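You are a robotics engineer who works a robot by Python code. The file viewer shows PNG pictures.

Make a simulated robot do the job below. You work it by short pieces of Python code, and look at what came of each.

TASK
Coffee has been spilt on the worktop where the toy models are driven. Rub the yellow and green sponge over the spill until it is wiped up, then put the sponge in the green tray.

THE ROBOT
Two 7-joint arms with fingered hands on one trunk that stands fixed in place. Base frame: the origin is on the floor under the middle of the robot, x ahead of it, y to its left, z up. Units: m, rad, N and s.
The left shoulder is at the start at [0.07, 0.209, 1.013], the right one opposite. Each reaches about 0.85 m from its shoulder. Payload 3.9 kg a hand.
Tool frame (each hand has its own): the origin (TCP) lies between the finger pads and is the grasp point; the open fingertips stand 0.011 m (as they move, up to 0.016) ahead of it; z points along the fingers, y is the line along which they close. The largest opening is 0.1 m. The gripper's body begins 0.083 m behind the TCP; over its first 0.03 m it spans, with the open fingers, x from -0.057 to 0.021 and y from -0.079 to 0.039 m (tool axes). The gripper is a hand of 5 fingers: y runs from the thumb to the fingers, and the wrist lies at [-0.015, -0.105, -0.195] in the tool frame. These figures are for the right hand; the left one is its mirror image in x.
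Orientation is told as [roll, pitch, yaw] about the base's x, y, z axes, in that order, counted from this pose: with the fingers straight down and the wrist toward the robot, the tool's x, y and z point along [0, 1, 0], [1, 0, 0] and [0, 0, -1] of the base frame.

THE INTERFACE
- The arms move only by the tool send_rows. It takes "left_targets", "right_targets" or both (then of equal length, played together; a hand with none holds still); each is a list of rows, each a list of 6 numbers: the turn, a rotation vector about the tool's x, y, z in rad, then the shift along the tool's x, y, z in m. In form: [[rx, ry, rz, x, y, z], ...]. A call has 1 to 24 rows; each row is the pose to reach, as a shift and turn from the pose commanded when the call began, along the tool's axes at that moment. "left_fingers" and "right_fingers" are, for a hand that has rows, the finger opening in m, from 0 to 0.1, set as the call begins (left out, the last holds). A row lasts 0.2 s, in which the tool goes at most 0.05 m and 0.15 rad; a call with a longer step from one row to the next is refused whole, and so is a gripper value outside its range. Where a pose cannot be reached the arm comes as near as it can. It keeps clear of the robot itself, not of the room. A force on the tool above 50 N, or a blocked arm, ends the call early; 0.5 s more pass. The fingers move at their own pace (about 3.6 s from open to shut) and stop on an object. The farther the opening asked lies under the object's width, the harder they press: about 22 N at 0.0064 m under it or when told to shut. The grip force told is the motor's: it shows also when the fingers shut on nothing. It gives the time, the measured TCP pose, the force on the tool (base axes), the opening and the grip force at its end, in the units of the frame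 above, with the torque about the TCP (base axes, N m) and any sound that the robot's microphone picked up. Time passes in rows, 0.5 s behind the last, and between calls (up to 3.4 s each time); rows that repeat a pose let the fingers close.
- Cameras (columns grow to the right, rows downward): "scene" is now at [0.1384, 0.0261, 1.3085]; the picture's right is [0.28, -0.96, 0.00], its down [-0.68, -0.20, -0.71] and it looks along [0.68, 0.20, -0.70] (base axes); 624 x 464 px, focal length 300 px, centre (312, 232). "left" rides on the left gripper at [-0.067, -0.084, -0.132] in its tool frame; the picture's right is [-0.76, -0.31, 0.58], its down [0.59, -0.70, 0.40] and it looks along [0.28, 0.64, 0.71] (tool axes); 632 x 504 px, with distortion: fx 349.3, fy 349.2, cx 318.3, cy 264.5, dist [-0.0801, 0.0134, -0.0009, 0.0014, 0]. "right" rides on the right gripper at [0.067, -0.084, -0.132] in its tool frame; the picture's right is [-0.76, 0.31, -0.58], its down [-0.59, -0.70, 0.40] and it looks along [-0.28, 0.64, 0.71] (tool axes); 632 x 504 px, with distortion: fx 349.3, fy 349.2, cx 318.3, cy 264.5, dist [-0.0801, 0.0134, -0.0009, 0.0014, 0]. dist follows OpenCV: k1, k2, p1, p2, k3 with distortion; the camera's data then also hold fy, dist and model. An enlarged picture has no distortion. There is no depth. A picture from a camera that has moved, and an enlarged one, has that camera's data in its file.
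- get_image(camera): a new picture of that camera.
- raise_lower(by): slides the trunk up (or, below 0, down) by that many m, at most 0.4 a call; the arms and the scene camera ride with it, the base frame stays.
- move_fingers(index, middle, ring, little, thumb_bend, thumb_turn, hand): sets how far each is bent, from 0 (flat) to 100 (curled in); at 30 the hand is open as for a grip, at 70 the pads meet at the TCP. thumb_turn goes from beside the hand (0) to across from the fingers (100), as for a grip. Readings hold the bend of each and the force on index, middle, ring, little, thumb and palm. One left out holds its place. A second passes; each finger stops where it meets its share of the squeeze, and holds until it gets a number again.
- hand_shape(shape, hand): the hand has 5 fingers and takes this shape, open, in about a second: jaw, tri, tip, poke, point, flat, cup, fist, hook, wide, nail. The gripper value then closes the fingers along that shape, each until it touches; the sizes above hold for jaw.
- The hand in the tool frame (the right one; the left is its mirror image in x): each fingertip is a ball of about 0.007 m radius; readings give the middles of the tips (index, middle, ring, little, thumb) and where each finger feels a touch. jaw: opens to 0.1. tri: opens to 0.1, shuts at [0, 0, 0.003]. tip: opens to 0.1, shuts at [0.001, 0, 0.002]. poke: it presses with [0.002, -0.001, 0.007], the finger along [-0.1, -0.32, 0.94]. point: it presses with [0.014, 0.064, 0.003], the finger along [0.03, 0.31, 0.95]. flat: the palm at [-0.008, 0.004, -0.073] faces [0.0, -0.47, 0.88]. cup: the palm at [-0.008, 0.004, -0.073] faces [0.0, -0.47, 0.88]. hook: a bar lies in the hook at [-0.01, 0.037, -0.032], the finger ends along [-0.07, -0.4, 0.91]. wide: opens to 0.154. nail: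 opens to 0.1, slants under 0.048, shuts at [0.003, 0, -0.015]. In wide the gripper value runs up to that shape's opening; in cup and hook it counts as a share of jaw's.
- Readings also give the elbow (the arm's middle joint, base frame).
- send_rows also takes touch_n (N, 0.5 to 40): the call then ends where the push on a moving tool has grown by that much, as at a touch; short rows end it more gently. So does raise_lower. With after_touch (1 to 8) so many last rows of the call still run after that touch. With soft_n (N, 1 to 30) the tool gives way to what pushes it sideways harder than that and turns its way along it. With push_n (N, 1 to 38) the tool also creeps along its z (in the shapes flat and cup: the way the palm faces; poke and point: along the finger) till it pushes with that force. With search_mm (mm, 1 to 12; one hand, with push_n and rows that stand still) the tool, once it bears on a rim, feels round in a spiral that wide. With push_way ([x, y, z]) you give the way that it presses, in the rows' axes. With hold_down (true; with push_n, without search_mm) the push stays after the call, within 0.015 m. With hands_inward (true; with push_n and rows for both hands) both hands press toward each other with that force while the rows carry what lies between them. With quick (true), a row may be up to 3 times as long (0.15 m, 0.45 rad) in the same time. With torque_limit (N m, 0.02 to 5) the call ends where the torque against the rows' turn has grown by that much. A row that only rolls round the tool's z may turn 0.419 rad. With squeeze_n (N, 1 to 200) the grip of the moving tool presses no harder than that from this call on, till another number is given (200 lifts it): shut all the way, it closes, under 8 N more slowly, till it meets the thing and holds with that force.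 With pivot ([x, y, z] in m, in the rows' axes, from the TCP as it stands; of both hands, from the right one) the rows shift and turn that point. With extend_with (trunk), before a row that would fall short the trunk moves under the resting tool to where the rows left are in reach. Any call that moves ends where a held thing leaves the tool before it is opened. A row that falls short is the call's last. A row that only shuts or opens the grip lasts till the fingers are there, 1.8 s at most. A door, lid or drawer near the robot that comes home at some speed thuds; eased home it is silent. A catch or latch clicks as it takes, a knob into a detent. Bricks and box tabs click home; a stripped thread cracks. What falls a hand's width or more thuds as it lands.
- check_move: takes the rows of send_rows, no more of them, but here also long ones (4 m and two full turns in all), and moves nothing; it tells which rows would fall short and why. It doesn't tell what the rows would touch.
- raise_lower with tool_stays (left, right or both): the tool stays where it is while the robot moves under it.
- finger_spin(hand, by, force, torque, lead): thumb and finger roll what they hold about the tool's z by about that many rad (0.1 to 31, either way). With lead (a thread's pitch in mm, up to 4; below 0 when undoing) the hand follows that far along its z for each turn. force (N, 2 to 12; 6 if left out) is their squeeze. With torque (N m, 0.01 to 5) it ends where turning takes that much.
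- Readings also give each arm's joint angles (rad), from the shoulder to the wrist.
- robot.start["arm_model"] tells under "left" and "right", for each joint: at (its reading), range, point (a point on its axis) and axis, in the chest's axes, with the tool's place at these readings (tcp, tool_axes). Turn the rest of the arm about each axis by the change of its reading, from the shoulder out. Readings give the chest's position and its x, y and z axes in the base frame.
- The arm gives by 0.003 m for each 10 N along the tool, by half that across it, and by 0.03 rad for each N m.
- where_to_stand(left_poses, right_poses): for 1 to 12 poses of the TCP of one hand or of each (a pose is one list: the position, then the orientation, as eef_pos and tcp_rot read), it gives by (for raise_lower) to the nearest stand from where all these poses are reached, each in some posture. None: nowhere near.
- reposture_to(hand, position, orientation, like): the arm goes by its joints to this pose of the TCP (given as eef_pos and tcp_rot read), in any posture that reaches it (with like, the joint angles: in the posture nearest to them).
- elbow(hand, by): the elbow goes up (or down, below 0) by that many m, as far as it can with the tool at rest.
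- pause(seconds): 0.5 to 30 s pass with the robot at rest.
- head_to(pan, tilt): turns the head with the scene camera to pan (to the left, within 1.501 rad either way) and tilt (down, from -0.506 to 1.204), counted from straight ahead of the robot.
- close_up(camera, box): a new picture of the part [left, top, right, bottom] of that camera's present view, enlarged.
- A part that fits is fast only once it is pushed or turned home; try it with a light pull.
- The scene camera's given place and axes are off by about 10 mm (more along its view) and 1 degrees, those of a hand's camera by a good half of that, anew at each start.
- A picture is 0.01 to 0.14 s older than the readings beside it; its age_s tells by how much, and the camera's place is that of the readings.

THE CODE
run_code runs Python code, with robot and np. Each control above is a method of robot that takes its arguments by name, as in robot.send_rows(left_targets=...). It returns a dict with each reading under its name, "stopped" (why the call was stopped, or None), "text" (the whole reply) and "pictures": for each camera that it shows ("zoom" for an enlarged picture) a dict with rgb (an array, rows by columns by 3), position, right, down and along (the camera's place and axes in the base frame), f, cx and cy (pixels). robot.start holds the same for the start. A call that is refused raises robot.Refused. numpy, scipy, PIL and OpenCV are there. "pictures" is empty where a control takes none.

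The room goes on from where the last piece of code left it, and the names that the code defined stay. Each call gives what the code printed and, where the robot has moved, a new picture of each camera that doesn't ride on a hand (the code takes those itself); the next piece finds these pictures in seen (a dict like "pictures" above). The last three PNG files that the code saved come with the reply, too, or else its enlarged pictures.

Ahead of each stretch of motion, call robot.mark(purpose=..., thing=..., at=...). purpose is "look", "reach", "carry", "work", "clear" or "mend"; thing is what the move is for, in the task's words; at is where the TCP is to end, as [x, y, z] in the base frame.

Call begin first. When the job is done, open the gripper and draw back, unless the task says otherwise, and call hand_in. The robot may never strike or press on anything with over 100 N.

Request:
begin()

```text
The code runs in /workdir/runs/start0.
time_s: 0.0
left_eef_pos: [0.395, 0.4526, 1.1911]
left_tcp_rot: [-0.001, 0.001, 0.451]
left_force: [0.3, -0.2, 0.5]
left_moment: [-0.02, -0.02, -0.01]
left_opening: 0.0997
left_finger_force: 0.0
left_shape: jaw
left_bend: [30.0, 30.0, 30.0, 30.0, 30.0, 98.0]
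left_finger forces: [0.1, 0.0, 0.0, 0.0, 0.0, 0.0]
left_fingertips: [[-0.0061, 0.0555, -0.0007], [0.0113, 0.057, 0.0044], [0.0275, 0.0583, 0.0002], [0.0434, 0.0543, -0.021], [0.0004, -0.0576, 0.0034]]
left_joint angles: [2.726, 1.312, 1.424, 1.585, 0.264, 2.733, 2.506]
left_elbow: [0.1138, 0.4809, 1.1062]
right_eef_pos: [0.5987, 0.0005, 1.1459]
right_tcp_rot: [0.001, 0.0, 0.45]
right_force: [0.6, 0.0, -0.8]
right_moment: [-0.01, 0.01, -0.01]
right_opening: 0.0998
right_finger_force: 0.2
right_shape: jaw
right_bend: [30.0, 30.0, 30.0, 30.0, 30.0, 98.0]
right_finger forces: [0.1, 0.1, 0.0, 0.1, 0.1, 0.0]
right_fingertips: [[0.0061, 0.0553, -0.0003], [-0.011, 0.0572, 0.0039], [-0.0283, 0.0573, 0.0003], [-0.0432, 0.0531, -0.0207], [0.0, -0.0581, 0.0031]]
right_joint angles: [2.67, 0.086, 0.665, 1.063, -0.047, -1.279, 0.442]
right_elbow: [0.2245, -0.2156, 1.2595]
trunk travel left (down, up): [-0.655, 0.185]
chest position: [-0.0004, -0.0003, 1.0139]
chest axes: [[1.0, 0.0, 0.0], [0.0, 1.0, 0.0], [0.0, 0.0, 1.0]]
head pan, tilt: [0.286, 0.782]
at 0 s; pictures: scene
```

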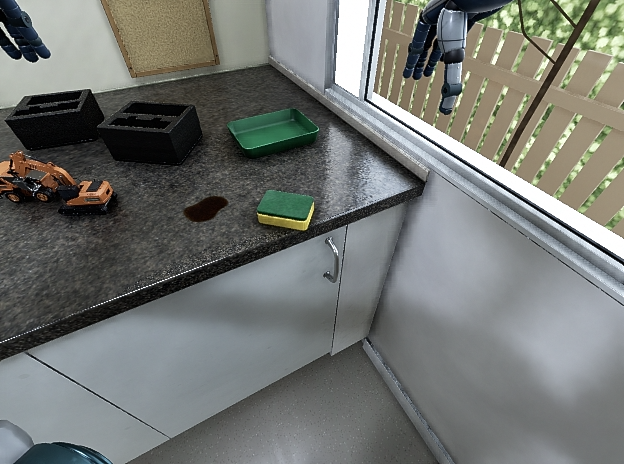

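```python
import numpy as np, json
from PIL import Image
print({k:(v if k not in('pictures','text') else None) for k,v in robot.start.items()})
P=robot.start['pictures']['scene']
print({k:v for k,v in P.items() if k!='rgb'})
z=robot.close_up(camera='scene',box=[160,90,340,250])
Z0=z['pictures']['zoom']
print({k:v for k,v in Z0.items() if k!='rgb'}, Z0['rgb'].shape)
Image.fromarray(Z0['rgb']).save('z0.png')
L0=robot.get_image(camera='left')['pictures']['left'];R0=robot.get_image(camera='right')['pictures']['right']
Image.fromarray(L0['rgb']).save('l0.png');Image.fromarray(R0['rgb']).save('r0.png')
for p in (L0,R0): print({k:v for k,v in p.items() if k!='rgb'})
```

```text
{'stopped': None, 'text': None, 'time_s': 0.0, 'left_eef_pos': [0.395, 0.4526, 1.1911], 'left_tcp_rot': [-0.001, 0.001, 0.451], 'left_force': [0.3, -0.2, 0.5], 'left_moment': [-0.02, -0.02, -0.01], 'left_opening': 0.0997, 'left_finger_force': 0.0, 'left_shape': 'jaw', 'left_bend': [30.0, 30.0, 30.0, 30.0, 30.0, 98.0], 'left_finger forces': [0.1, 0.0, 0.0, 0.0, 0.0, 0.0], 'left_fingertips': [[-0.0061, 0.0555, -0.0007], [0.0113, 0.057, 0.0044], [0.0275, 0.0583, 0.0002], [0.0434, 0.0543, -0.021], [0.0004, -0.0576, 0.0034]], 'left_joint angles': [2.726, 1.312, 1.424, 1.585, 0.264, 2.733, 2.506], 'left_elbow': [0.1138, 0.4809, 1.1062], 'right_eef_pos': [0.5987, 0.0005, 1.1459], 'right_tcp_rot': [0.001, 0.0, 0.45], 'right_force': [0.6, 0.0, -0.8], 'right_moment': [-0.01, 0.01, -0.01], 'right_opening': 0.0998, 'right_finger_force': 0.2, 'right_shape': 'jaw', 'right_bend': [30.0, 30.0, 30.0, 30.0, 30.0, 98.0], 'right_finger forces': [0.1, 0.1, 0.0, 0.1, 0.1, 0.0], 'right_fingertips': [[0.0061, 0.0553, -0.0003], [-0.011, 0.0572, 0.0039], [-0.0283, 0.0573, 0.0003], [-0.0432, 0.0531, -0.0207], [0.0, -0.0581, 0.0031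]], 'right_joint angles': [2.67, 0.086, 0.665, 1.063, -0.047, -1.279, 0.442], 'right_elbow': [0.2245, -0.2156, 1.2595], 'trunk travel left (down, up)': [-0.655, 0.185], 'chest position': [-0.0004, -0.0003, 1.0139], 'chest axes': [[1.0, 0.0, 0.0], [0.0, 1.0, 0.0], [0.0, 0.0, 1.0]], 'head pan, tilt': [0.286, 0.782], 'pictures': None, 'arm_model': {'left': {'at': [2.72638, 1.31336, 1.42471, 1.58528, 0.2632, 2.73249, 2.50699], 'range': [[-1.15192, 2.96706], [-0.40143, 2.56563], [-2.56563, 2.56563], [0.03491, 2.51327], [-2.86234, 2.86234], [-2.86234, 2.86234], [-3.00197, 3.00197]], 'point': [[0.07, 0.1395, 0.0], [0.07, 0.2087, 0.0], [0.0789, 0.2923, 0.0201], [0.115, 0.4799, 0.0914], [0.1741, 0.4798, 0.1863], [0.2926, 0.4189, 0.3726], [0.3225, 0.4333, 0.3287]], 'axis': [[0.0, -1.0, 0.0], [-0.915, 0.0, 0.4034], [-0.1027, -0.967, -0.2331], [0.8485, 0.0371, -0.5279], [-0.5176, 0.2659, -0.8132], [-0.9435, 0.319, 0.0898], [-0.5426, -0.2616, 0.7982]], 'slides': [False, False, False, False, False, False, False], 'tcp': [0.3941, 0.4511, 0.1777], 'tool_axes': [[-0.4346, 0.9006, -0.0002], [0.9006, 0.4346, 0.0008], [0.0008, 0.0001, -1.0]]}, 'right': {'at': [2.67, 0.08552, 0.66445, 1.06343, -0.04747, -1.27933, 0.44139], 'range': [[-1.15192, 2.96706], [-0.40143, 2.56563], [-2.56563, 2.56563], [0.03491, 2.51327], [-2.86234, 2.86234], [-2.86234, 2.86234], [-3.00197, 3.00197]], 'point': [[0.07, -0.1395, 0.0], [0.07, -0.2088, 0.0], [0.1091, -0.2161, 0.0767], [0.2219, -0.2151, 0.2465], [0.3152, -0.1728, 0.2912], [0.5108, -0.0592, 0.3278], [0.5407, -0.0448, 0.2839]], 'axis': [[0.0, -1.0, 0.0], [0.8909, 0.0, -0.4543], [0.4526, -0.0854, 0.8876], [-0.5189, 0.7843, 0.34], [0.8538, 0.4956, 0.1596], [0.8776, -0.4459, -0.1762], [0.5427, 0.2618, -0.7981]], 'slides': [False, False, False, False, False, False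, False], 'tcp': [0.5992, 0.0, 0.1329], 'tool_axes': [[-0.4346, 0.9006, -0.0002], [0.9006, 0.4346, 0.0009], [0.0009, 0.0003, -1.0]]}}}
{'position': array([0.1384, 0.0261, 1.3085]), 'right': array([ 0.2827, -0.9592,  0.    ]), 'down': array([-0.6762, -0.1993, -0.7093]), 'along': array([ 0.6804,  0.2005, -0.7049]), 'f': 300.2, 'cx': 312.0, 'cy': 232.0, 'age_s': 0.021}
{'position': array([0.1384, 0.0261, 1.3085]), 'right': array([ 0.2827, -0.9592,  0.    ]), 'down': array([-0.6762, -0.1993, -0.7093]), 'along': array([ 0.6804,  0.2005, -0.7049]), 'f': 870.4, 'cx': 491.8, 'cy': 411.8, 'age_s': 0.021} (464, 624, 3)
{'position': array([0.3479, 0.3547, 1.3226]), 'right': array([ 0.0523, -0.8154, -0.5765]), 'down': array([-0.8891,  0.2248, -0.3987]), 'along': array([ 0.4547,  0.5334, -0.7133]), 'f': 349.3, 'cx': 318.3, 'cy': 264.5, 'fy': 349.2, 'dist': array([-0.0801,  0.0134, -0.0009,  0.0014,  0.    ]), 'model': 'radial', 'age_s': 0.049}
{'position': array([0.4943, 0.0227, 1.2788]), 'right': array([ 0.6049, -0.5486,  0.5772]), 'down': array([-0.3767, -0.8357, -0.3998]), 'along': array([ 0.7016,  0.0243, -0.7122]), 'f': 349.3, 'cx': 318.3, 'cy': 264.5, 'fy': 349.2, 'dist': array([-0.0801,  0.0134, -0.0009,  0.0014,  0.    ]), 'model': 'radial', 'age_s': 0.045}
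at 0 s; pictures: z0.png, l0.png, r0.png
```

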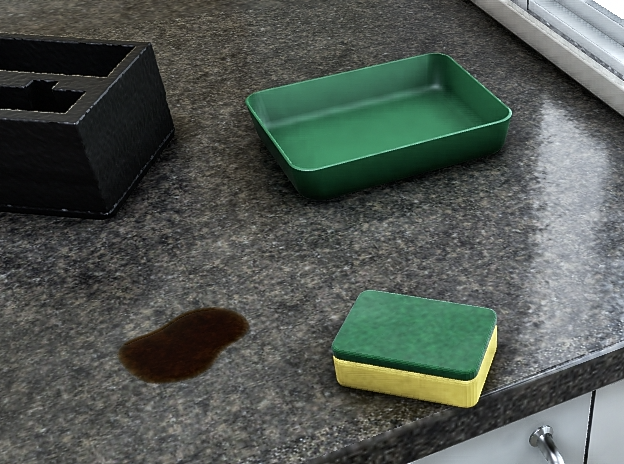

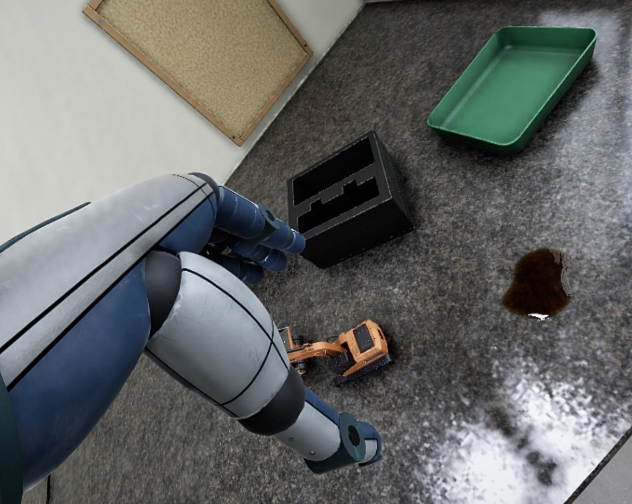

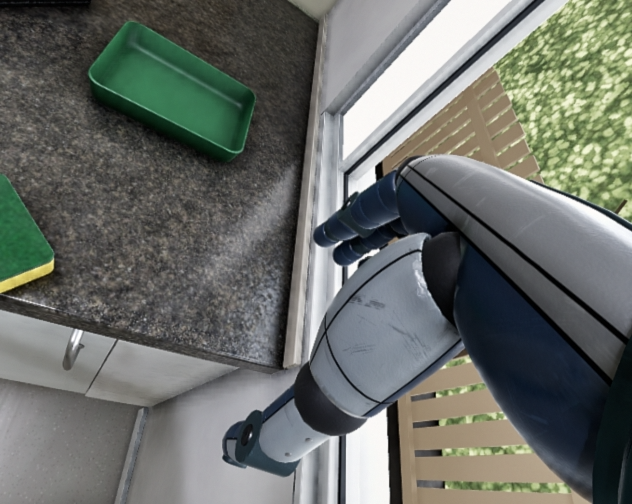

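```python
import cv2
def ray(P,u,v):
    if 'dist' in P and P.get('dist') is not None:
        K=np.array([[P['f'],0,P['cx']],[0,P.get('fy',P['f']),P['cy']],[0,0,1]])
        x,y=cv2.undistortPoints(np.array([[[u,v]]],float),K,np.array(P['dist'],float))[0,0]
    else:
        x=(u-P['cx'])/P['f'];y=(v-P['cy'])/P.get('fy',P['f'])
    d=np.array(P['along'])+x*np.array(P['right'])+y*np.array(P['down'])
    return np.array(P['position']),d/np.linalg.norm(d)
def onz(P,u,v,z):
    o,d=ray(P,u,v);return o+d*(z-o[2])/d[2]
def tri(obs):
    A=np.zeros((3,3));b=np.zeros(3);rs=[ray(*o) for o in obs]
    for o,d in rs:
        M=np.eye(3)-np.outer(d,d);A+=M;b+=M@o
    p=np.linalg.solve(A,b)
    return p,[round(float(np.linalg.norm(np.cross(p-o,d))),4) for o,d in rs]
def proj(P,p):
    q=np.array(p)-P['position'];c=np.array([q@P['right'],q@P['down'],q@P['along']])
    if P.get('dist') is not None:
        K=np.array([[P['f'],0,P['cx']],[0,P.get('fy',P['f']),P['cy']],[0,0,1]])
        return cv2.projectPoints(c[None],np.zeros(3),np.zeros(3),K,np.array(P['dist'],float))[0][0,0]
    return np.array([P['cx']+P['f']*c[0]/c[2],P['cy']+P.get('fy',P['f'])*c[1]/c[2]])
def zoom(cam,box,name):
    Z=robot.close_up(camera=cam,box=box)['pictures']['zoom'];Image.fromarray(Z['rgb']).save(name);return Z
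np.set_printoptions(precision=4,suppress=True)
for n,a,b,c in [('left',(247,98),(428,123),(130,21)),('far',(443,54),(500,27),(255,93)),('right',(512,113),(597,30),(238,155)),('near',(300,170),(515,145),(89,74))]:
    print(n,tri([(Z0,*a),(L0,*b),(R0,*c)]))
Zs=zoom('scene',[240,175,336,247],'zs.png')
Zr=zoom('right',[0,160,170,310],'zr.png')
Zl=zoom('left',[470,225,610,340],'zl.png')
```

```text
left (array([0.7696, 0.4387, 0.9611]), [0.011, 0.0078, 0.0058])
far (array([0.909 , 0.3104, 0.9575]), [0.014, 0.0089, 0.0066])
right (array([0.8087, 0.2138, 0.9579]), [0.014, 0.0089, 0.0083])
near (array([0.6732, 0.3427, 0.9628]), [0.0083, 0.0076, 0.0014])
at 0 s; pictures: zs.png, zr.png, zl.png
```

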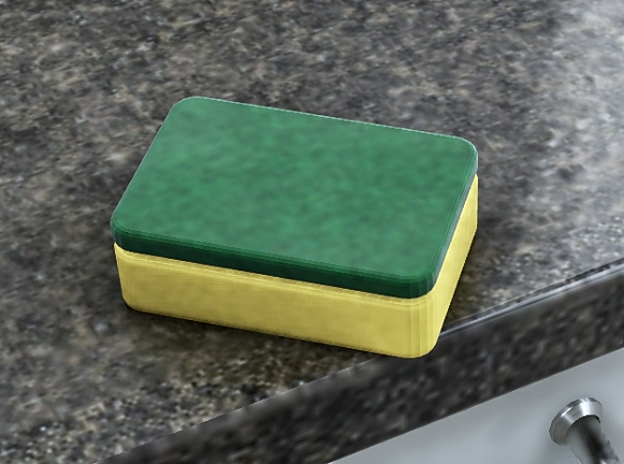

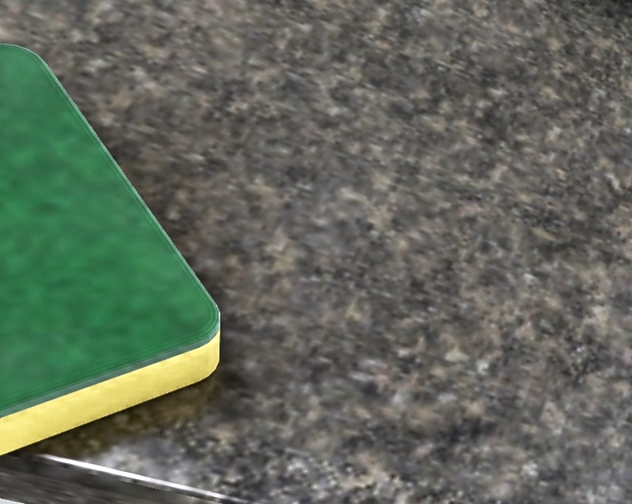

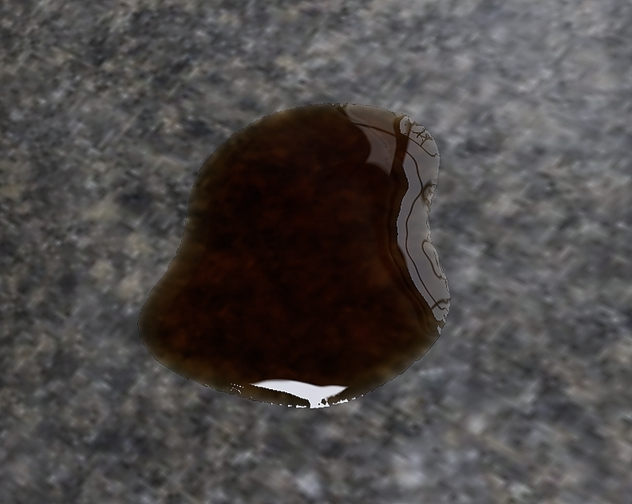

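```python
print('sponge far-right top',tri([(Zs,474,143),(Zr,216,322)]))
print('sponge far-left top',tri([(Zs,182,99),(Zr,25,47)]))
print('spill',tri([(Z0,184,345),(Zl,300,260)]))
Zt=zoom('scene',[220,90,330,172],'zt.png')
Ztl=zoom('left',[415,10,610,165],'ztl.png')
Ztr=zoom('right',[75,10,275,170],'ztr.png')
```

```text
sponge far-right top (array([0.5547, 0.1491, 0.9686]), [0.0027, 0.0027])
sponge far-left top (array([0.5526, 0.2352, 0.9658]), [0.0004, 0.0004])
spill (array([0.5092, 0.358 , 0.9213]), [0.0052, 0.0052])
at 0 s; pictures: zt.png, ztl.png, ztr.png
```

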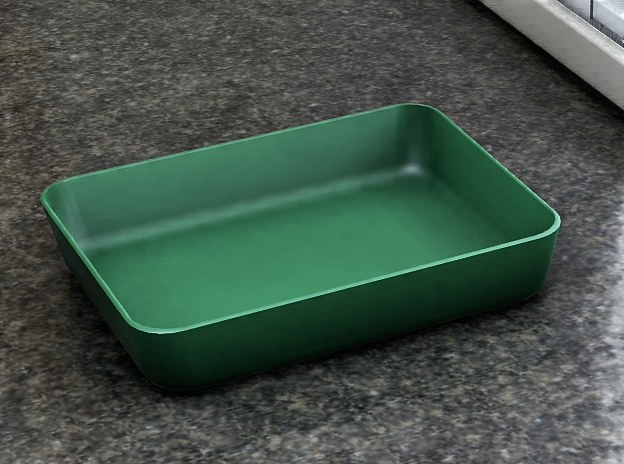

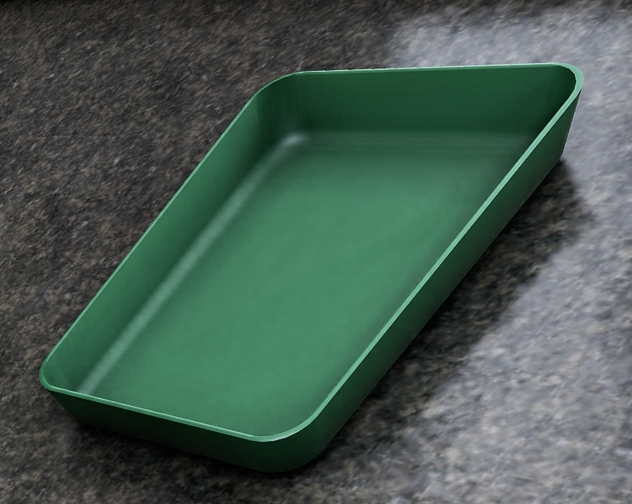

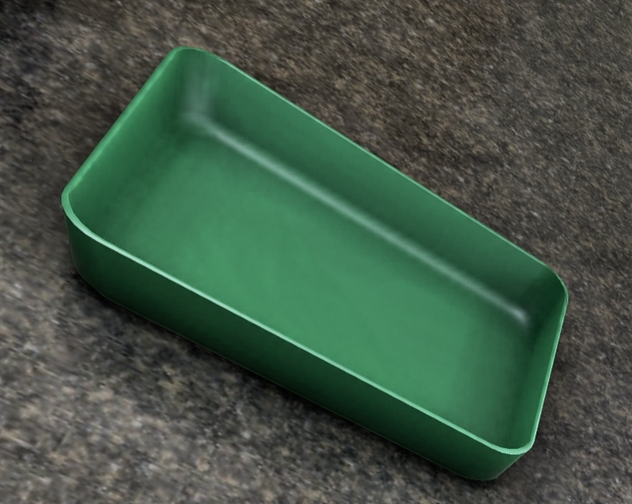

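```python
from scipy.spatial.transform import Rotation as Rot
R_0=np.array([[0,1,0],[1,0,0],[0,0,-1.]]).T
def Rof(rpy): return Rot.from_euler('xyz',rpy).as_matrix()@R_0
def rpyof(R): return Rot.from_matrix(R@R_0.T).as_euler('xyz')
S=robot.start
def tips(S,h): return np.array(S[h+'_eef_pos'])+np.array(S[h+'_fingertips'])@Rof(S[h+'_tcp_rot']).T
def draw(P,pts,name,col=(255,0,0)):
    im=P['rgb'].copy()
    for p in pts:
        u=proj(P,p);cv2.drawMarker(im,(int(round(u[0])),int(round(u[1]))),col,cv2.MARKER_CROSS,10,1)
    Image.fromarray(im).save(name)
Zfr=zoom('scene',[380,40,490,122],'a.png');draw(Zfr,tips(S,'right'),'a.png')
Zfl=zoom('scene',[0,0,104,77],'b.png');draw(Zfl,tips(S,'left'),'b.png')
Zfrr=zoom('right',[200,190,420,490],'c.png');draw(Zfrr,tips(S,'right'),'c.png')
```

```text
at 0 s; pictures: a.png, b.png, c.png
```

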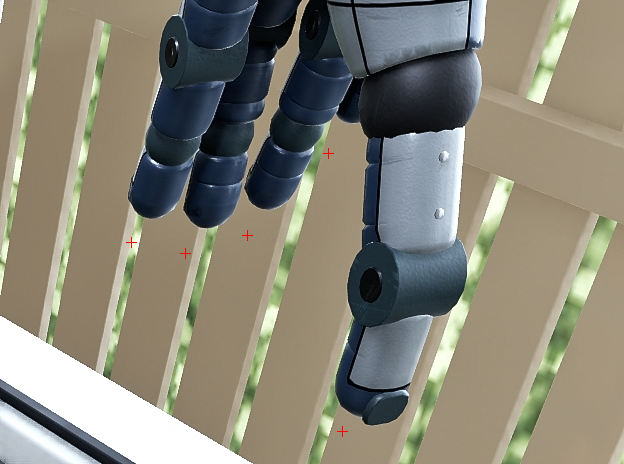

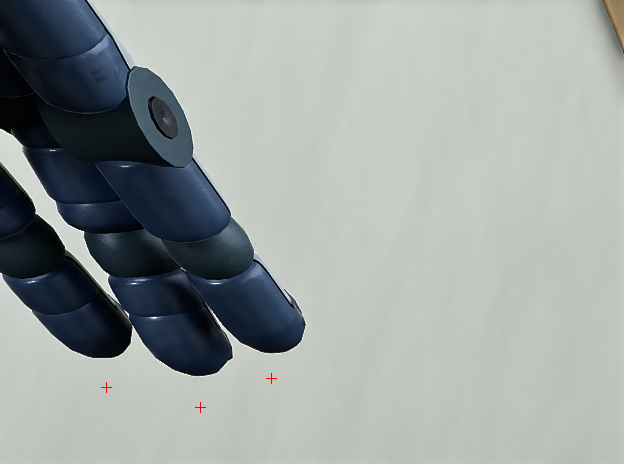

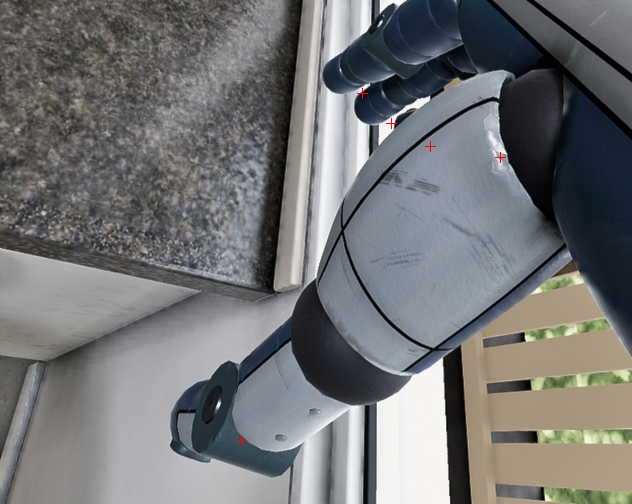

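```python
Zr1=zoom('right',[295,190,415,286],'a.png');draw(Zr1,tips(S,'right'),'a.png')
Zl1=zoom('left',[210,195,330,291],'b.png');draw(Zl1,tips(S,'left'),'b.png')
Zr2=zoom('right',[200,395,320,491],'c.png');draw(Zr2,tips(S,'right'),'c.png')
Zl2=zoom('left',[290,395,410,491],'d.png');draw(Zl2,tips(S,'left'),'d.png')
ims=[np.array(Image.open(n+'.png')) for n in 'abcd']
Image.fromarray(np.vstack([np.hstack(ims[:2]),np.hstack(ims[2:])])).save('e.png')
import os
for n in 'abcd': os.remove(n+'.png')
def topdown(P,z,x0,x1,y0,y1,res=0.001):
    xs=np.arange(x1,x0,-res);ys=np.arange(y1,y0,-res)
    X,Y=np.meshgrid(xs,ys,indexing='ij')
    q=np.stack([X,Y,np.full_like(X,z)],-1)-P['position']
    a=q@P['along'];x=q@P['right']/a;y=q@P['down']/a
    if P.get('dist') is not None:
        k1,k2,p1,p2,k3=P['dist'];r2=x*x+y*y;s=1+k1*r2+k2*r2*r2
        x,y=x*s+2*p1*x*y+p2*(r2+2*x*x),y*s+p1*(r2+2*y*y)+2*p2*x*y
    u=P['cx']+P['f']*x;v=P['cy']+P.get('fy',P['f'])*y
    u[a<=0]=-10
    return cv2.remap(P['rgb'],u.astype(np.float32),v.astype(np.float32),cv2.INTER_LINEAR)
Image.fromarray(np.hstack([topdown(p,0.925,0.25,1.05,0.0,0.7,0.0015) for p in (P,L0,R0)])).save('td.png')
```

```text
at 0 s; pictures: e.png, td.png
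```

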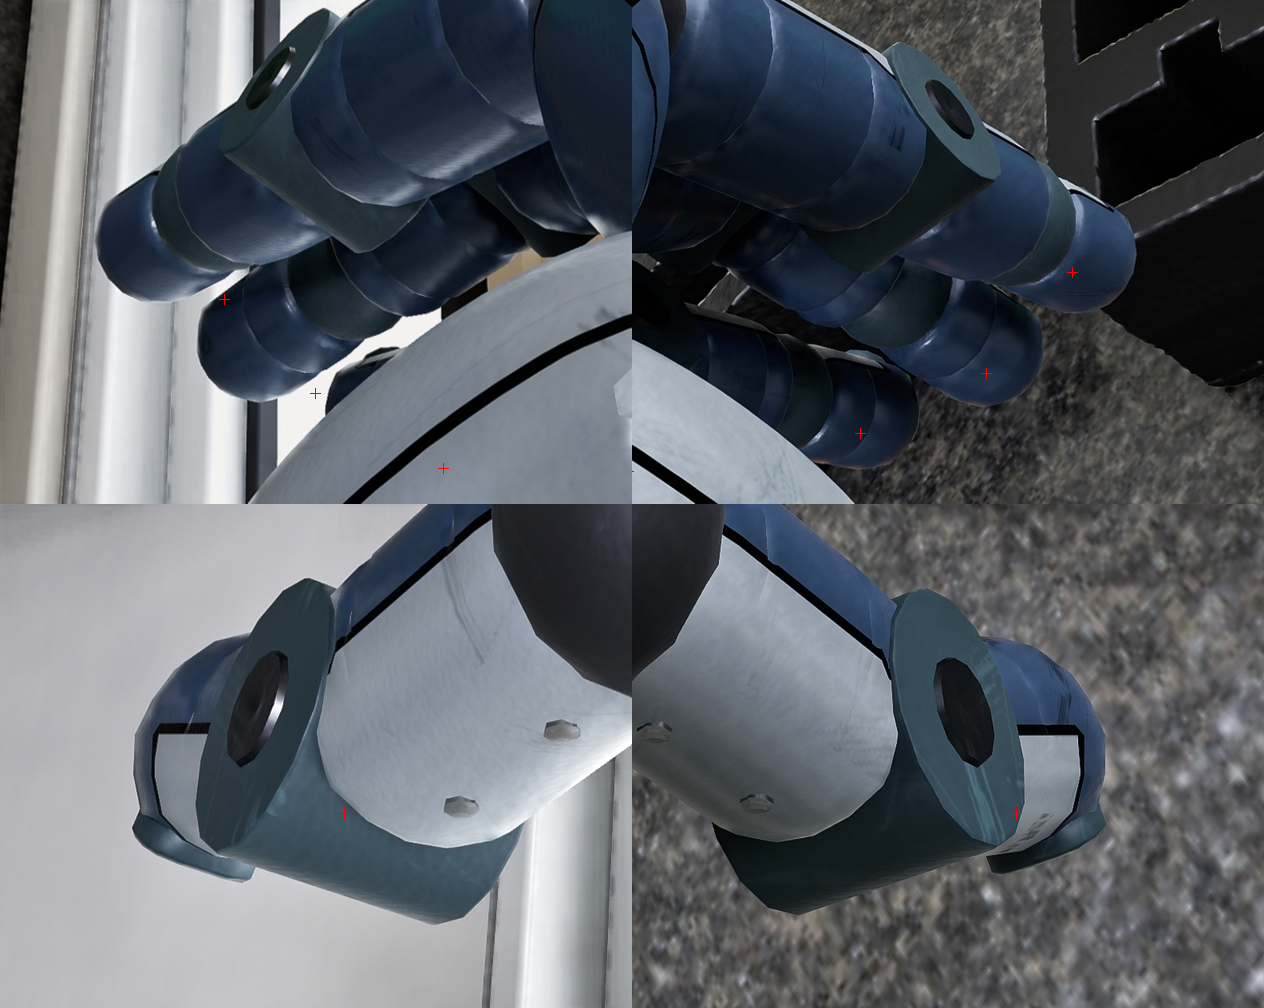

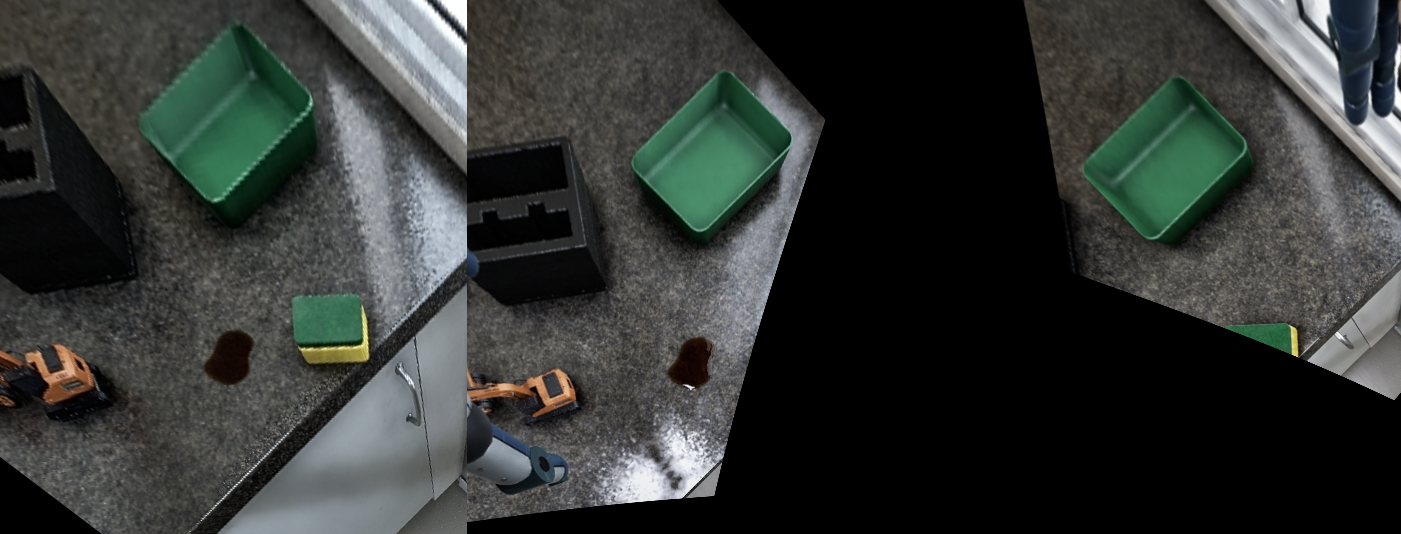

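```python
def boxfor(Pc,pts,m=5):
    U=np.array([proj(Pc,p) for p in pts]);h,w=Pc['rgb'].shape[:2]
    return [int(max(0,U[:,0].min()-m)),int(max(0,U[:,1].min()-m)),int(min(w,U[:,0].max()+m)),int(min(h,U[:,1].max()+m))]
def hp(im):
    g=cv2.cvtColor(im,cv2.COLOR_RGB2GRAY).astype(np.float32)
    return cv2.GaussianBlur(g,(0,0),1.5)-cv2.GaussianBlur(g,(0,0),8)
cams={'scene':P,'left':L0,'right':R0}
matches=[]
for c in [(0.63,0.27),(0.63,0.35),(0.68,0.22),(0.66,0.43),(0.42,0.40),(0.5,0.46),(0.58,0.43),(0.88,0.5),(0.66,0.12),(0.4,0.5),(0.73,0.17)]:
    T={}
    for n,Pc in cams.items():
        u=proj(Pc,[*c,0.925]);h,w=Pc['rgb'].shape[:2]
        if not(10<u[0]<w-10 and 10<u[1]<h-10):continue
        b=boxfor(Pc,[[c[0]+a,c[1]+d,0.925] for a in(-.06,.06) for d in(-.06,.06)])
        Z=robot.close_up(camera=n,box=b)['pictures']['zoom']
        T[n]=(Z,hp(topdown(Z,0.925,c[0]-.06,c[0]+.06,c[1]-.06,c[1]+.06,0.0005)))
    if len(T)<2: continue
    ns=list(T);ref=ns[-1];tm=T[ref][1][75:165,75:165]
    ob=[(ref,T[ref][0],proj(T[ref][0],[*c,0.925]))]
    for n in ns[:-1]:
        r=cv2.matchTemplate(T[n][1],tm,cv2.TM_CCOEFF_NORMED);_,mx,_,loc=cv2.minMaxLoc(r)
        d=-np.array([loc[1]-75,loc[0]-75])*0.0005
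        print(c,ref,n,round(mx,2),d)
        if mx>0.4: ob.append((n,T[n][0],proj(T[n][0],[c[0]+d[0],c[1]+d[1],0.925])))
    if len(ob)>1: matches.append((c,ob))
Image.fromarray(P['rgb']).save('s.png')
```

```text
(0.63, 0.27) right scene 0.81 [0.016 0.   ]
(0.63, 0.27) right left 0.87 [0.0005 0.0095]
(0.63, 0.35) right scene 0.75 [0.016 0.004]
(0.63, 0.35) right left 0.98 [0.     0.0095]
(0.68, 0.22) right scene 0.78 [ 0.0195 -0.0015]
(0.66, 0.43) right scene 0.72 [0.019  0.0095]
(0.66, 0.43) right left 0.98 [-0.0005  0.0095]
(0.42, 0.4) left scene 0.33 [ 0.004  -0.0065]
(0.5, 0.46) left scene 0.81 [ 0.0085 -0.0025]
(0.58, 0.43) left scene 0.75 [ 0.0135 -0.0025]
(0.88, 0.5) right scene 0.31 [0.0375 0.0215]
(0.88, 0.5) right left 0.98 [-0.0025  0.012 ]
(0.66, 0.12) right scene 0.71 [ 0.017 -0.006]
(0.4, 0.5) left scene 0.65 [ 0.0035 -0.003 ]
(0.73, 0.17) right scene 0.58 [ 0.0225 -0.0025]
at 0 s; pictures: s.png
```

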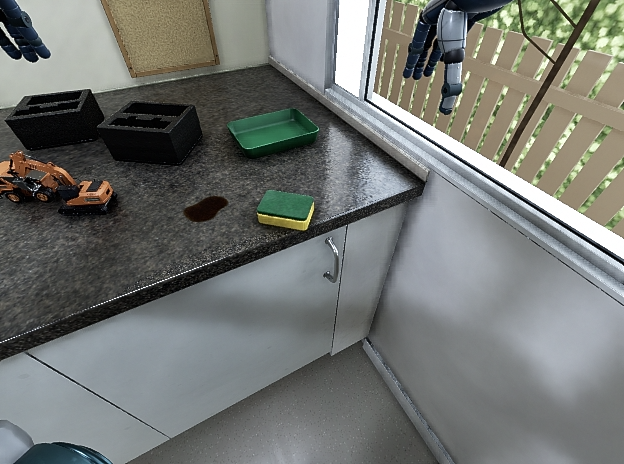

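```python
from scipy.optimize import least_squares
def corr(Pc,e):
    Rc=np.array([Pc['right'],Pc['down'],Pc['along']]).T
    Q=dict(Pc);Q['position']=Pc['position']+Rc@e[3:]
    Rn=Rc@Rot.from_rotvec(e[:3]).as_matrix();Q['right'],Q['down'],Q['along']=Rn.T
    return Q
tr,tl=tips(S,'right'),tips(S,'left')
known=[('scene',Zfr,tr[0],(154,194),5),('scene',Zfr,tr[1],(209,203),5),('scene',Zfr,tr[2],(270,185),5),('scene',Zfr,tr[4],(367,392),8),
('scene',Zfl,tl[0],(272,322),6),('scene',Zfl,tl[1],(198,345),6),('scene',Zfl,tl[2],(100,327),6),
('right',Zr1,tr[0],(156,243),10),('right',Zr1,tr[1],(255,343),10),('right',Zr2,tr[4],(228,254),25),
('left',Zl1,tl[0],(446,255),10),('left',Zl1,tl[1],(354,349),10),('left',Zl1,tl[2],(230,412),10),('left',Zl2,tl[4],(378,251),25)]
# edges: (axis, sign)
trayE=[('scene',Zt,[(1,1,(70,178)),(1,1,(390,105)),(0,1,(440,113)),(0,1,(555,210)),(1,-1,(180,331)),(1,-1,(535,239)),(0,-1,(44,204)),(0,-1,(124,319))]),
('left',Ztl,[(1,1,(45,363)),(1,1,(250,100)),(0,1,(310,71)),(0,1,(550,63)),(1,-1,(577,96)),(1,-1,(320,417)),(0,-1,(60,393)),(0,-1,(245,440))]),
('right',Ztr,[(1,1,(220,57)),(1,1,(550,267)),(0,1,(567,305)),(0,1,(535,435)),(1,-1,(84,232)),(1,-1,(489,450)),(0,-1,(68,186)),(0,-1,(165,57))])]
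spE=[('scene',Zs,[(0,1,(205,98)),(0,1,(455,135)),(1,-1,(474,162)),(1,-1,(436,268)),(0,-1,(128,232)),(0,-1,(410,279)),(1,1,(113,212)),(1,1,(172,107))]),
('right',Zr,[(0,1,(45,63)),(0,1,(212,298)),(1,-1,(200,338)),(1,-1,(0,408))])]
idx={'scene':0,'left':1,'right':2}
def unpack(x): return x[:18].reshape(3,6),x[18],x[19:25],x[25:31]
def res(x):
    E,zt,ty,sp=unpack(x);r=[]
    for i,s in enumerate((1,.6,.6)): r+=list(E[i,:3]/(0.017*s))+list(E[i,3:]/(0.01*s))
    for n,Z,p,u,s in known: r+=list((proj(corr(Z,E[idx[n]]),p)-u)/s)
    for c,ob in matches:
        q=np.array([onz(corr(Z,E[idx[n]]),*u,zt)[:2] for n,Z,u in ob]);r+=list(((q-q.mean(0))/0.0007).ravel())
    for EE,b in ((trayE,ty),(spE,sp)):
        ax=np.array([[np.cos(b[3]),np.sin(b[3])],[-np.sin(b[3]),np.cos(b[3])]])
        for n,Z,ls in EE:
            Q=corr(Z,E[idx[n]])
            for a,s,u in ls: r.append((ax[a]@(onz(Q,*u,b[2])[:2]-b[:2])-s*b[4+a]/2)/0.001)
    b=sp;ax0=np.array([np.cos(b[3]),np.sin(b[3])])
    for u in((135,309),(405,357)): r.append((ax0@(onz(corr(Zs,E[0]),*u,zt+0.001)[:2]-b[:2])+b[4]/2)/0.0015)
    return np.array(r)
x0=np.r_[np.zeros(18),0.925,0.79,0.325,0.96,-0.75,0.2,0.14,0.52,0.19,0.96,0,0.065,0.095]
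sol=least_squares(res,x0,loss='soft_l1',x_scale=0.01)
E,zt,ty,sp=unpack(sol.x);print(E,zt,ty,sp,sol.cost,sep='\n');print(np.round(sol.fun,1))
print(np.sqrt(np.diag(np.linalg.inv(sol.jac.T@sol.jac)))[18:])
Pc=corr(P,E[0]);Lc=corr(L0,E[1]);Rc=corr(R0,E[2])
Image.fromarray(np.hstack([topdown(p,zt,0.3,1.0,0.05,0.7,0.001) for p in (Pc,Lc)])).save('td.png')
```

```text
[[-0.0234  0.0033 -0.0009 -0.0059 -0.0002  0.0001]
 [ 0.003   0.0008  0.0009 -0.0002  0.0032 -0.007 ]
 [ 0.006  -0.0024 -0.0039  0.0078  0.007   0.0025]]
0.9103303392702445
[ 0.7986  0.3288  0.9451 -0.7927  0.1995  0.1498]
[0.5322 0.1972 0.9419 0.0525 0.0631 0.0946]
10.64784782832346
[-1.4  0.2 -0.1 -0.6 -0.   0.   0.3  0.1  0.1 -0.   0.5 -1.2  0.6 -0.2
 -0.4  1.3  1.2  0.4  0.   0.  -0.3  0.4  0.2  0.4  0.2 -0.6 -0.8 -0.7
 -0.4  0.4 -0.1 -0.1  0.2  0.2 -0.1  0.   0.4 -0.2 -0.2 -0.2  0.7  0.3
  0.8 -0.2 -0.1 -0.9 -0.2  0.   0.1 -0.   0.1  0.  -0.1 -0.1 -0.3 -0.1
  0.4  0.2 -0.3  0.3  0.3 -0.3 -0.5 -0.1 -0.2  0.1  0.6 -0.   0.2 -0.2
 -0.2  0.2  0.2 -0.  -0.2  0.  -0.2 -0.1  0.2  0.1  0.1  0.2 -0.1 -0.2
  0.  -0.3 -0.   0.3  0.1  0.  -0.1 -0.  -0.2  0.7 -0.9  0.7  0.5 -0.2
  0.6 -0.3 -1.1 -0.3 -0.1 -0.3  0.3 -0.5 -0.3 -0.6  0.3  0.4  0.4  0.1
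  1.4 -1.7  0.6  0.1 -0.5  0.2 -0.  -0.1  0.1  0.1  0.2 -0.2  0.1  0.1
 -0.   0.1 -0.  -0.4]
[0.0021 0.0037 0.002  0.0022 0.0049 0.0013 0.0015 0.0019 0.0011 0.002
 0.0095 0.0009 0.001 ]
at 0 s; pictures: td.png
```

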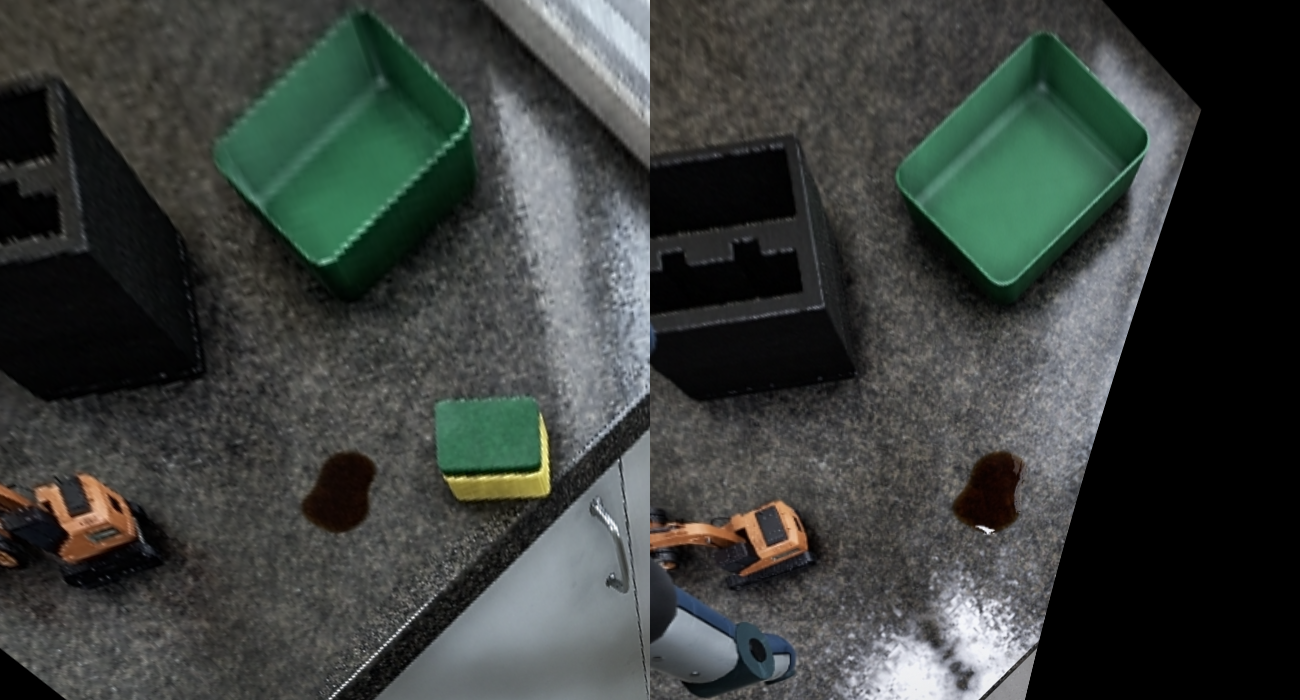

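```python
def rows_from(p0,R0_,poses):
    return [list(map(float,np.r_[Rot.from_matrix(R0_.T@R).as_rotvec(),R0_.T@(np.array(p)-p0)])) for p,R in poses]
pL=np.array(S['left_eef_pos']);RL=Rof(S['left_tcp_rot'])
pR=np.array(S['right_eef_pos']);RR=Rof(S['right_tcp_rot'])
Y=lambda y,pitch=0,roll=0:Rof([roll,pitch,y])
path=[([0.532,0.19,1.0],Y(.05)),([0.532,0.19,0.932],Y(.05)),([0.532,0.19,0.96],Y(.05)),([0.508,0.35,0.932],Y(.05)),([0.46,0.35,0.932],Y(.05)),([0.56,0.35,0.932],Y(.05)),([0.7,0.33,1.0],Y(.3)),([0.77,0.33,1.0],Y(.4)),([0.77,0.33,0.935],Y(.4)),([0.8,0.32,0.935],Y(.4))]
print(robot.check_move(left_targets=rows_from(pL,RL,path))['text'])
print(robot.check_move(right_targets=rows_from(pR,RR,path))['text'])
print(robot.where_to_stand(left_poses=[list(map(float,np.r_[p,rpyof(R)])) for p,R in path])['text'])
print(robot.where_to_stand(right_poses=[list(map(float,np.r_[p,rpyof(R)])) for p,R in path])['text'])
```

```text
left hand would fall short: row 2, 4, 5, 6, 8, 10 (row 2: joint 3, 7 at its end (1 is at the shoulder); short by 0.024 m and 0.017 rad; no clear posture reaches the last pose from here; it does with the tool turned by [0.209, -0.489, 0.0] rad about the base axes; with extend_with the robot looks for a place from which the rows are in reach)
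left fingertips at the last pose, as now bent (base frame): [[0.852, 0.334, 0.936], [0.847, 0.351, 0.932], [0.842, 0.367, 0.936], [0.832, 0.379, 0.957], [0.746, 0.296, 0.932]]
right hand would fall short: row 4, 5, 6, 7, 8, 9, 10 (row 4: the arm would meet the robot's body; short by 0.092 m and 0.0 rad; no clear posture reaches the last pose from here; with extend_with the robot looks for a place from which the rows are in reach)
right fingertips at the last pose, as now bent (base frame): [[0.849, 0.346, 0.936], [0.858, 0.331, 0.932], [0.864, 0.316, 0.936], [0.866, 0.3, 0.957], [0.747, 0.297, 0.933]]
by: None
by: None
at 0 s; pictures: scene
```

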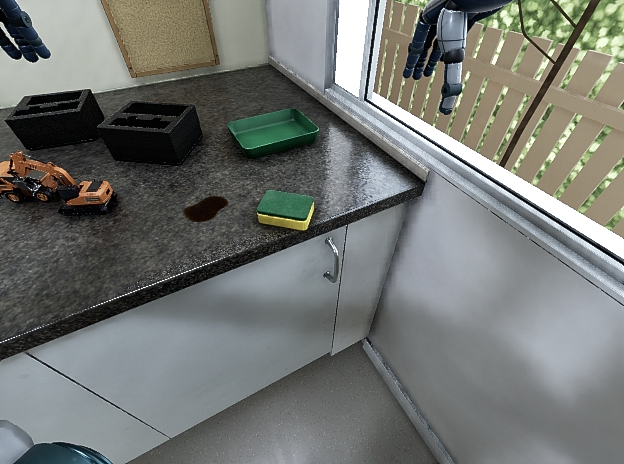

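```python
AM=S['arm_model']
def fk(h,q,chest=np.array([0,0,1.0139]),full=False):
    m=AM[h];R=np.eye(3);t=np.zeros(3);pts=[]
    for i in range(7):
        a=np.array(m['axis'][i]);a=a/np.linalg.norm(a);p=np.array(m['point'][i])
        pts.append(R@p+t+chest)
        Ri=Rot.from_rotvec(a*(q[i]-m['at'][i])).as_matrix()
        t=R@(p-Ri@p)+t;R=R@Ri
    p=R@np.array(m['tcp'])+t+chest;Rt=R@np.array(m['tool_axes']).T
    return (p,Rt,np.array(pts)) if full else (p,Rt)
def ik(h,p,R,q0,cz=1.0139,w=0.002,marg=0.03):
    rg=np.array(AM[h]['range']);lo,hi=rg[:,0]+marg,rg[:,1]-marg
    q0=np.clip(q0,lo+1e-4,hi-1e-4);ch=np.array([0,0,cz])
    def f(q):
        pp,RR_=fk(h,q,ch);return np.r_[pp-p,0.3*Rot.from_matrix(R.T@RR_).as_rotvec(),w*(q-q0)]
    s=least_squares(f,q0,bounds=(lo,hi),max_nfev=60)
    return s.x,np.linalg.norm(s.fun[:3]),np.linalg.norm(s.fun[3:6])/0.3
rng=np.random.default_rng(0)
def multi(h,p,R,cz=1.0139,n=20):
    rg=np.array(AM[h]['range']);out=[]
    for i in range(n):
        q,e,er=ik(h,np.array(p),R,rng.uniform(rg[:,0],rg[:,1]),cz,w=0.0005)
        out.append((e+0.3*er,q))
    out.sort(key=lambda a:a[0]);return out
for nm,p,R in [('grasp',[0.532,0.19,0.932],Y(.05)),('tray',[0.77,0.33,0.935],Y(.4))]:
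    print(nm)
    for e,q in multi('left',p,R)[:12]: print(round(e,4),np.round(q,2),np.round(fk('left',q,full=True)[2][[3,5]].ravel(),2))
pp,RRt,pts=fk('left',np.array(AM['left']['at']),full=True)
print((pts-pp)@RRt, np.array(AM['left']['axis'][6])@RRt)
```

```text
grasp
0.0 [ 1.61  1.1   1.87  2.06  0.63  1.81 -2.73] [0.22 0.45 1.03 0.43 0.2  1.13]
0.0 [ 1.37  1.05  2.14  2.06  0.48  1.95 -2.84] [0.24 0.45 1.   0.43 0.2  1.13]
0.0 [-1.12  2.03 -1.73  2.06 -1.35 -1.61  1.51] [0.21 0.45 1.08 0.43 0.2  1.13]
0.0 [ 2.27  1.08  1.14  2.06 -1.33 -1.48  1.48] [0.2  0.45 1.11 0.43 0.2  1.13]
0.0 [ 2.84  0.72  0.45  2.06 -1.17 -0.95  1.32] [0.16 0.39 1.22 0.43 0.2  1.13]
0.0 [-0.42  2.28 -2.54  2.06 -1.24 -1.12  1.38] [0.17 0.42 1.19 0.43 0.2  1.13]
0.0001 [ 2.87  0.66  0.4   2.07  1.54  0.89 -2.33] [0.16 0.38 1.23 0.43 0.2  1.13]
0.0001 [ 2.62  0.94  0.73  2.06  1.19  1.23 -2.4 ] [0.18 0.43 1.16 0.43 0.2  1.13]
0.0193 [ 2.94 -0.37 -0.18  2.01  1.05 -0.55 -0.52] [0.15 0.11 1.27 0.44 0.21 1.12]
0.0251 [ 1.06  0.77  2.54  2.01 -0.08  2.44  2.97] [0.27 0.4  0.93 0.44 0.19 1.14]
0.0779 [2.94 0.18 0.01 1.9  2.83 0.57 2.97] [0.16 0.26 1.29 0.46 0.24 1.14]
0.1278 [ 2.94 -0.37  0.05  2.14 -2.83  0.04 -2.97] [0.15 0.1  1.27 0.42 0.15 1.06]
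tray
0.0 [ 2.08  0.09 -0.21  0.59  0.25 -1.01  0.54] [0.33 0.24 1.13 0.67 0.3  1.13]
0.0 [ 1.81  0.47  1.43  0.59 -1.37 -1.38  0.95] [0.33 0.31 1.07 0.67 0.3  1.13]
0.0 [ 1.93  0.42  1.    0.59 -1.03 -1.25  0.9 ] [0.33 0.3  1.1  0.67 0.3  1.13]
0.0 [ 2.04  0.32  0.53  0.59  1.94  1.12 -2.95] [0.33 0.29 1.12 0.67 0.3  1.13]
0.0 [ 2.08  0.16  0.    0.59 -0.02 -1.02  0.62] [0.33 0.26 1.13 0.67 0.3  1.13]
0.0 [ 1.63  0.44  2.01  0.59 -1.79 -1.54  0.95] [0.34 0.31 1.04 0.67 0.3  1.13]
0.0 [ 2.07  0.25  0.28  0.59 -0.33 -1.06  0.72] [0.33 0.27 1.12 0.67 0.3  1.13]
0.0 [ 1.57  0.41  2.21  0.59 -1.94 -1.59  0.93] [0.34 0.3  1.03 0.67 0.3  1.13]
0.0 [ 1.77  0.47  1.54  0.59 -1.45 -1.41  0.96] [0.34 0.31 1.07 0.67 0.3  1.13]
0.0 [ 2.02  0.35  0.64  0.59 -0.71 -1.15  0.83] [0.33 0.29 1.11 0.67 0.3  1.13]
0.0 [ 2.04  0.32  0.52  0.59 -0.59 -1.12  0.8 ] [0.33 0.29 1.12 0.67 0.3  1.13]
0.0 [ 1.81  0.47  1.41  0.59  1.02  1.37 -2.97] [0.33 0.31 1.07 0.67 0.3  1.13]
[[-0.1397 -0.4274  0.1774]
 [-0.0774 -0.3974  0.1774]
 [-0.006  -0.353   0.1573]
 [ 0.1473 -0.2389  0.0861]
 [ 0.1215 -0.1857 -0.0088]
 [ 0.0151 -0.1052 -0.195 ]
 [ 0.0151 -0.0721 -0.1511]] [ 0.0001 -0.6017 -0.7987]
at 0 s; pictures: none, as the robot has not moved
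```

```python
q0=np.array(S['left_joint angles'])
for e4 in (0.035,0.2,0.3,0.4,0.5,0.59):
    q=q0.copy();q[3]=e4;pts=fk('left',q,full=True)[2];print(e4,np.linalg.norm(pts[5]-pts[1]))
print('box top',tri([(corr(Z0,E[0]),148,42),(Lc,373,131)]),tri([(corr(Z0,E[0]),76,123),(Lc,393,195)]))
pre=np.array([0.52,0.2,1.06])
for seed in ([2.27,1.08,1.14,2.06,-1.33,-1.48,1.48],[2.84,0.72,0.45,2.06,-1.17,-0.95,1.32],[1.9,1.1,1.6,2.06,-1.5,-1.8,1.6],[2.62,0.94,0.73,2.06,1.19,1.23,-2.4]):
    q1,e,er=ik('left',pre,Y(.05),np.array(seed),w=0.0005);print('target',q1,e,er)
    for s in np.linspace(0,1,9):
        p,R,pts=fk('left',q0+(q1-q0)*s,full=True);d=(pre-pL)/np.linalg.norm(pre-pL)
        print(round(s,2),p,R[:,2],'elb',pts[3],'dev',round(np.linalg.norm(np.cross(p-pL,d)),3))
```

```text
0.035 0.6259557196527072
0.2 0.6278332700569277
0.3 0.6269046578453178
0.4 0.6244184966440766
0.5 0.6203811133119227
0.59 0.6154295870954942
box top (array([0.7545, 0.512 , 0.9962]), [0.0006, 0.0006]) (array([0.6223, 0.4885, 0.9957]), [0.0019, 0.0019])
target [ 2.4637  1.0073  1.2404  1.8721 -0.9683 -1.7321  1.4105] 5.56448275464234e-07 2.299703548527851e-06
0.0 [0.3943 0.4506 1.1915] [-0.0009  0.0008 -1.    ] elb [0.1152 0.4798 1.1056] dev 0.002
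0.12 [0.433  0.5393 1.2642] [ 0.0852  0.6886 -0.7202] elb [0.1232 0.4757 1.1129] dev 0.083
0.25 [0.4557 0.5474 1.389 ] [ 0.0972  0.9949 -0.0267] elb [0.1316 0.4713 1.1197] dev 0.183
0.38 [0.4711 0.4561 1.498 ] [0.0754 0.7225 0.6873] elb [0.1404 0.4665 1.1258] dev 0.299
0.5 [0.4857 0.2992 1.5271] [0.0582 0.02   0.9981] elb [0.1496 0.4613 1.1312] dev 0.38
0.62 [0.5005 0.1469 1.4516] [ 0.056  -0.6969  0.715 ] elb [0.1591 0.4558 1.136 ] dev 0.374
0.75 [0.513  0.0685 1.3017] [ 0.0556 -0.9984  0.0049] elb [0.1688 0.45   1.1402] dev 0.275
0.88 [0.5202 0.0946 1.1471] [ 0.0401 -0.706  -0.707 ] elb [0.1788 0.4438 1.1436] dev 0.128
1.0 [0.52 0.2  1.06] [-0. -0. -1.] elb [0.1889 0.4373 1.1463] dev 0.0
target [ 2.937   0.7884  0.6441  1.8722 -0.8182 -1.3363  1.1821] 7.415204370490402e-07 2.3039532913248273e-06
0.0 [0.3943 0.4506 1.1915] [-0.0009  0.0008 -1.    ] elb [0.1152 0.4798 1.1056] dev 0.002
0.12 [0.431  0.5274 1.2607] [ 0.0555  0.6832 -0.7281] elb [0.1218 0.4727 1.1214] dev 0.078
0.25 [0.4555 0.5324 1.3807] [ 0.0654  0.9968 -0.0457] elb [0.1273 0.4646 1.1369] dev 0.177
0.38 [0.4755 0.4452 1.49  ] [0.0679 0.7397 0.6695] elb [0.1317 0.4557 1.1521] dev 0.297
0.5 [0.4968 0.2936 1.526 ] [0.0961 0.0468 0.9943] elb [0.135  0.446  1.1669] dev 0.383
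0.62 [0.5192 0.1429 1.4601] [ 0.1463 -0.6729  0.7251] elb [0.1371 0.4355 1.1811] dev 0.385
0.75 [0.536  0.0624 1.3156] [ 0.1769 -0.9841  0.0176] elb [0.1381 0.4244 1.1949] dev 0.291
0.88 [0.5382 0.0877 1.1578] [ 0.1354 -0.6994 -0.7018] elb [0.1381 0.4127 1.208 ] dev 0.139
1.0 [0.52 0.2  1.06] [-0. -0. -1.] elb [0.1371 0.4005 1.2204] dev 0.0
target [ 2.0771  1.0288  1.6932  1.8721 -1.0082 -1.9779  1.5275] 6.120697606779703e-07 2.6165013834449272e-06
0.0 [0.3943 0.4506 1.1915] [-0.0009  0.0008 -1.    ] elb [0.1152 0.4798 1.1056] dev 0.002
0.12 [0.4373 0.5401 1.2687] [ 0.1085  0.6973 -0.7085] elb [0.1262 0.4759 1.1106] dev 0.089
0.25 [0.4624 0.5425 1.3979] [0.136  0.9907 0.0021] elb [0.1382 0.4718 1.1142] dev 0.194
0.38 [0.4757 0.4423 1.5051] [0.1046 0.6929 0.7134] elb [0.151  0.4673 1.1163] dev 0.311
0.5 [0.4833 0.28   1.5257] [ 0.0484 -0.022   0.9986] elb [0.1644 0.4625 1.1168] dev 0.385
0.62 [0.4897 0.13   1.4408] [-0.0035 -0.7247  0.689 ] elb [0.1783 0.4574 1.1156] dev 0.371
0.75 [0.498  0.0599 1.2874] [-0.0292 -0.9993 -0.025 ] elb [0.1924 0.452  1.1127] dev 0.268
0.88 [0.5093 0.0933 1.1379] [-0.0213 -0.6941 -0.7195] elb [0.2065 0.4463 1.1079] dev 0.123
1.0 [0.52 0.2  1.06] [-0. -0. -1.] elb [0.2203 0.4404 1.1014] dev 0.0
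target [ 2.7939  0.8933  0.8363  1.8725  1.3923  1.4831 -2.724 ] 5.824403805076906e-07 2.386163922802916e-06
0.0 [0.3943 0.4506 1.1915] [-0.0009  0.0008 -1.    ] elb [0.1152 0.4798 1.1056] dev 0.002
0.12 [0.405  0.4536 1.1889] [-0.0432  0.5185 -0.854 ] elb [0.1218 0.4742 1.1177] dev 0.009
0.25 [0.4369 0.4506 1.1983] [ 0.2498  0.8119 -0.5276] elb [0.128  0.4679 1.1295] dev 0.04
0.38 [0.4829 0.4242 1.2075] [ 0.6748  0.6934 -0.2528] elb [0.1338 0.4611 1.141 ] dev 0.078
0.5 [0.5255 0.3724 1.2029] [ 0.9452  0.2539 -0.2053] elb [0.1391 0.4537 1.1521] dev 0.104
0.62 [0.549  0.3084 1.1791] [ 0.8919 -0.221  -0.3946] elb [0.144  0.4459 1.1629] dev 0.104
0.75 [0.5491 0.2517 1.1407] [ 0.5677 -0.453  -0.6873] elb [0.1485 0.4375 1.1734] dev 0.077
0.88 [0.5345 0.2153 1.0981] [ 0.1936 -0.3419 -0.9196] elb [0.1525 0.4286 1.1834] dev 0.037
1.0 [0.52 0.2  1.06] [-0. -0. -1.] elb [0.1561 0.4194 1.1931] dev 0.0
at 0 s; pictures: none, as the robot has not moved
```

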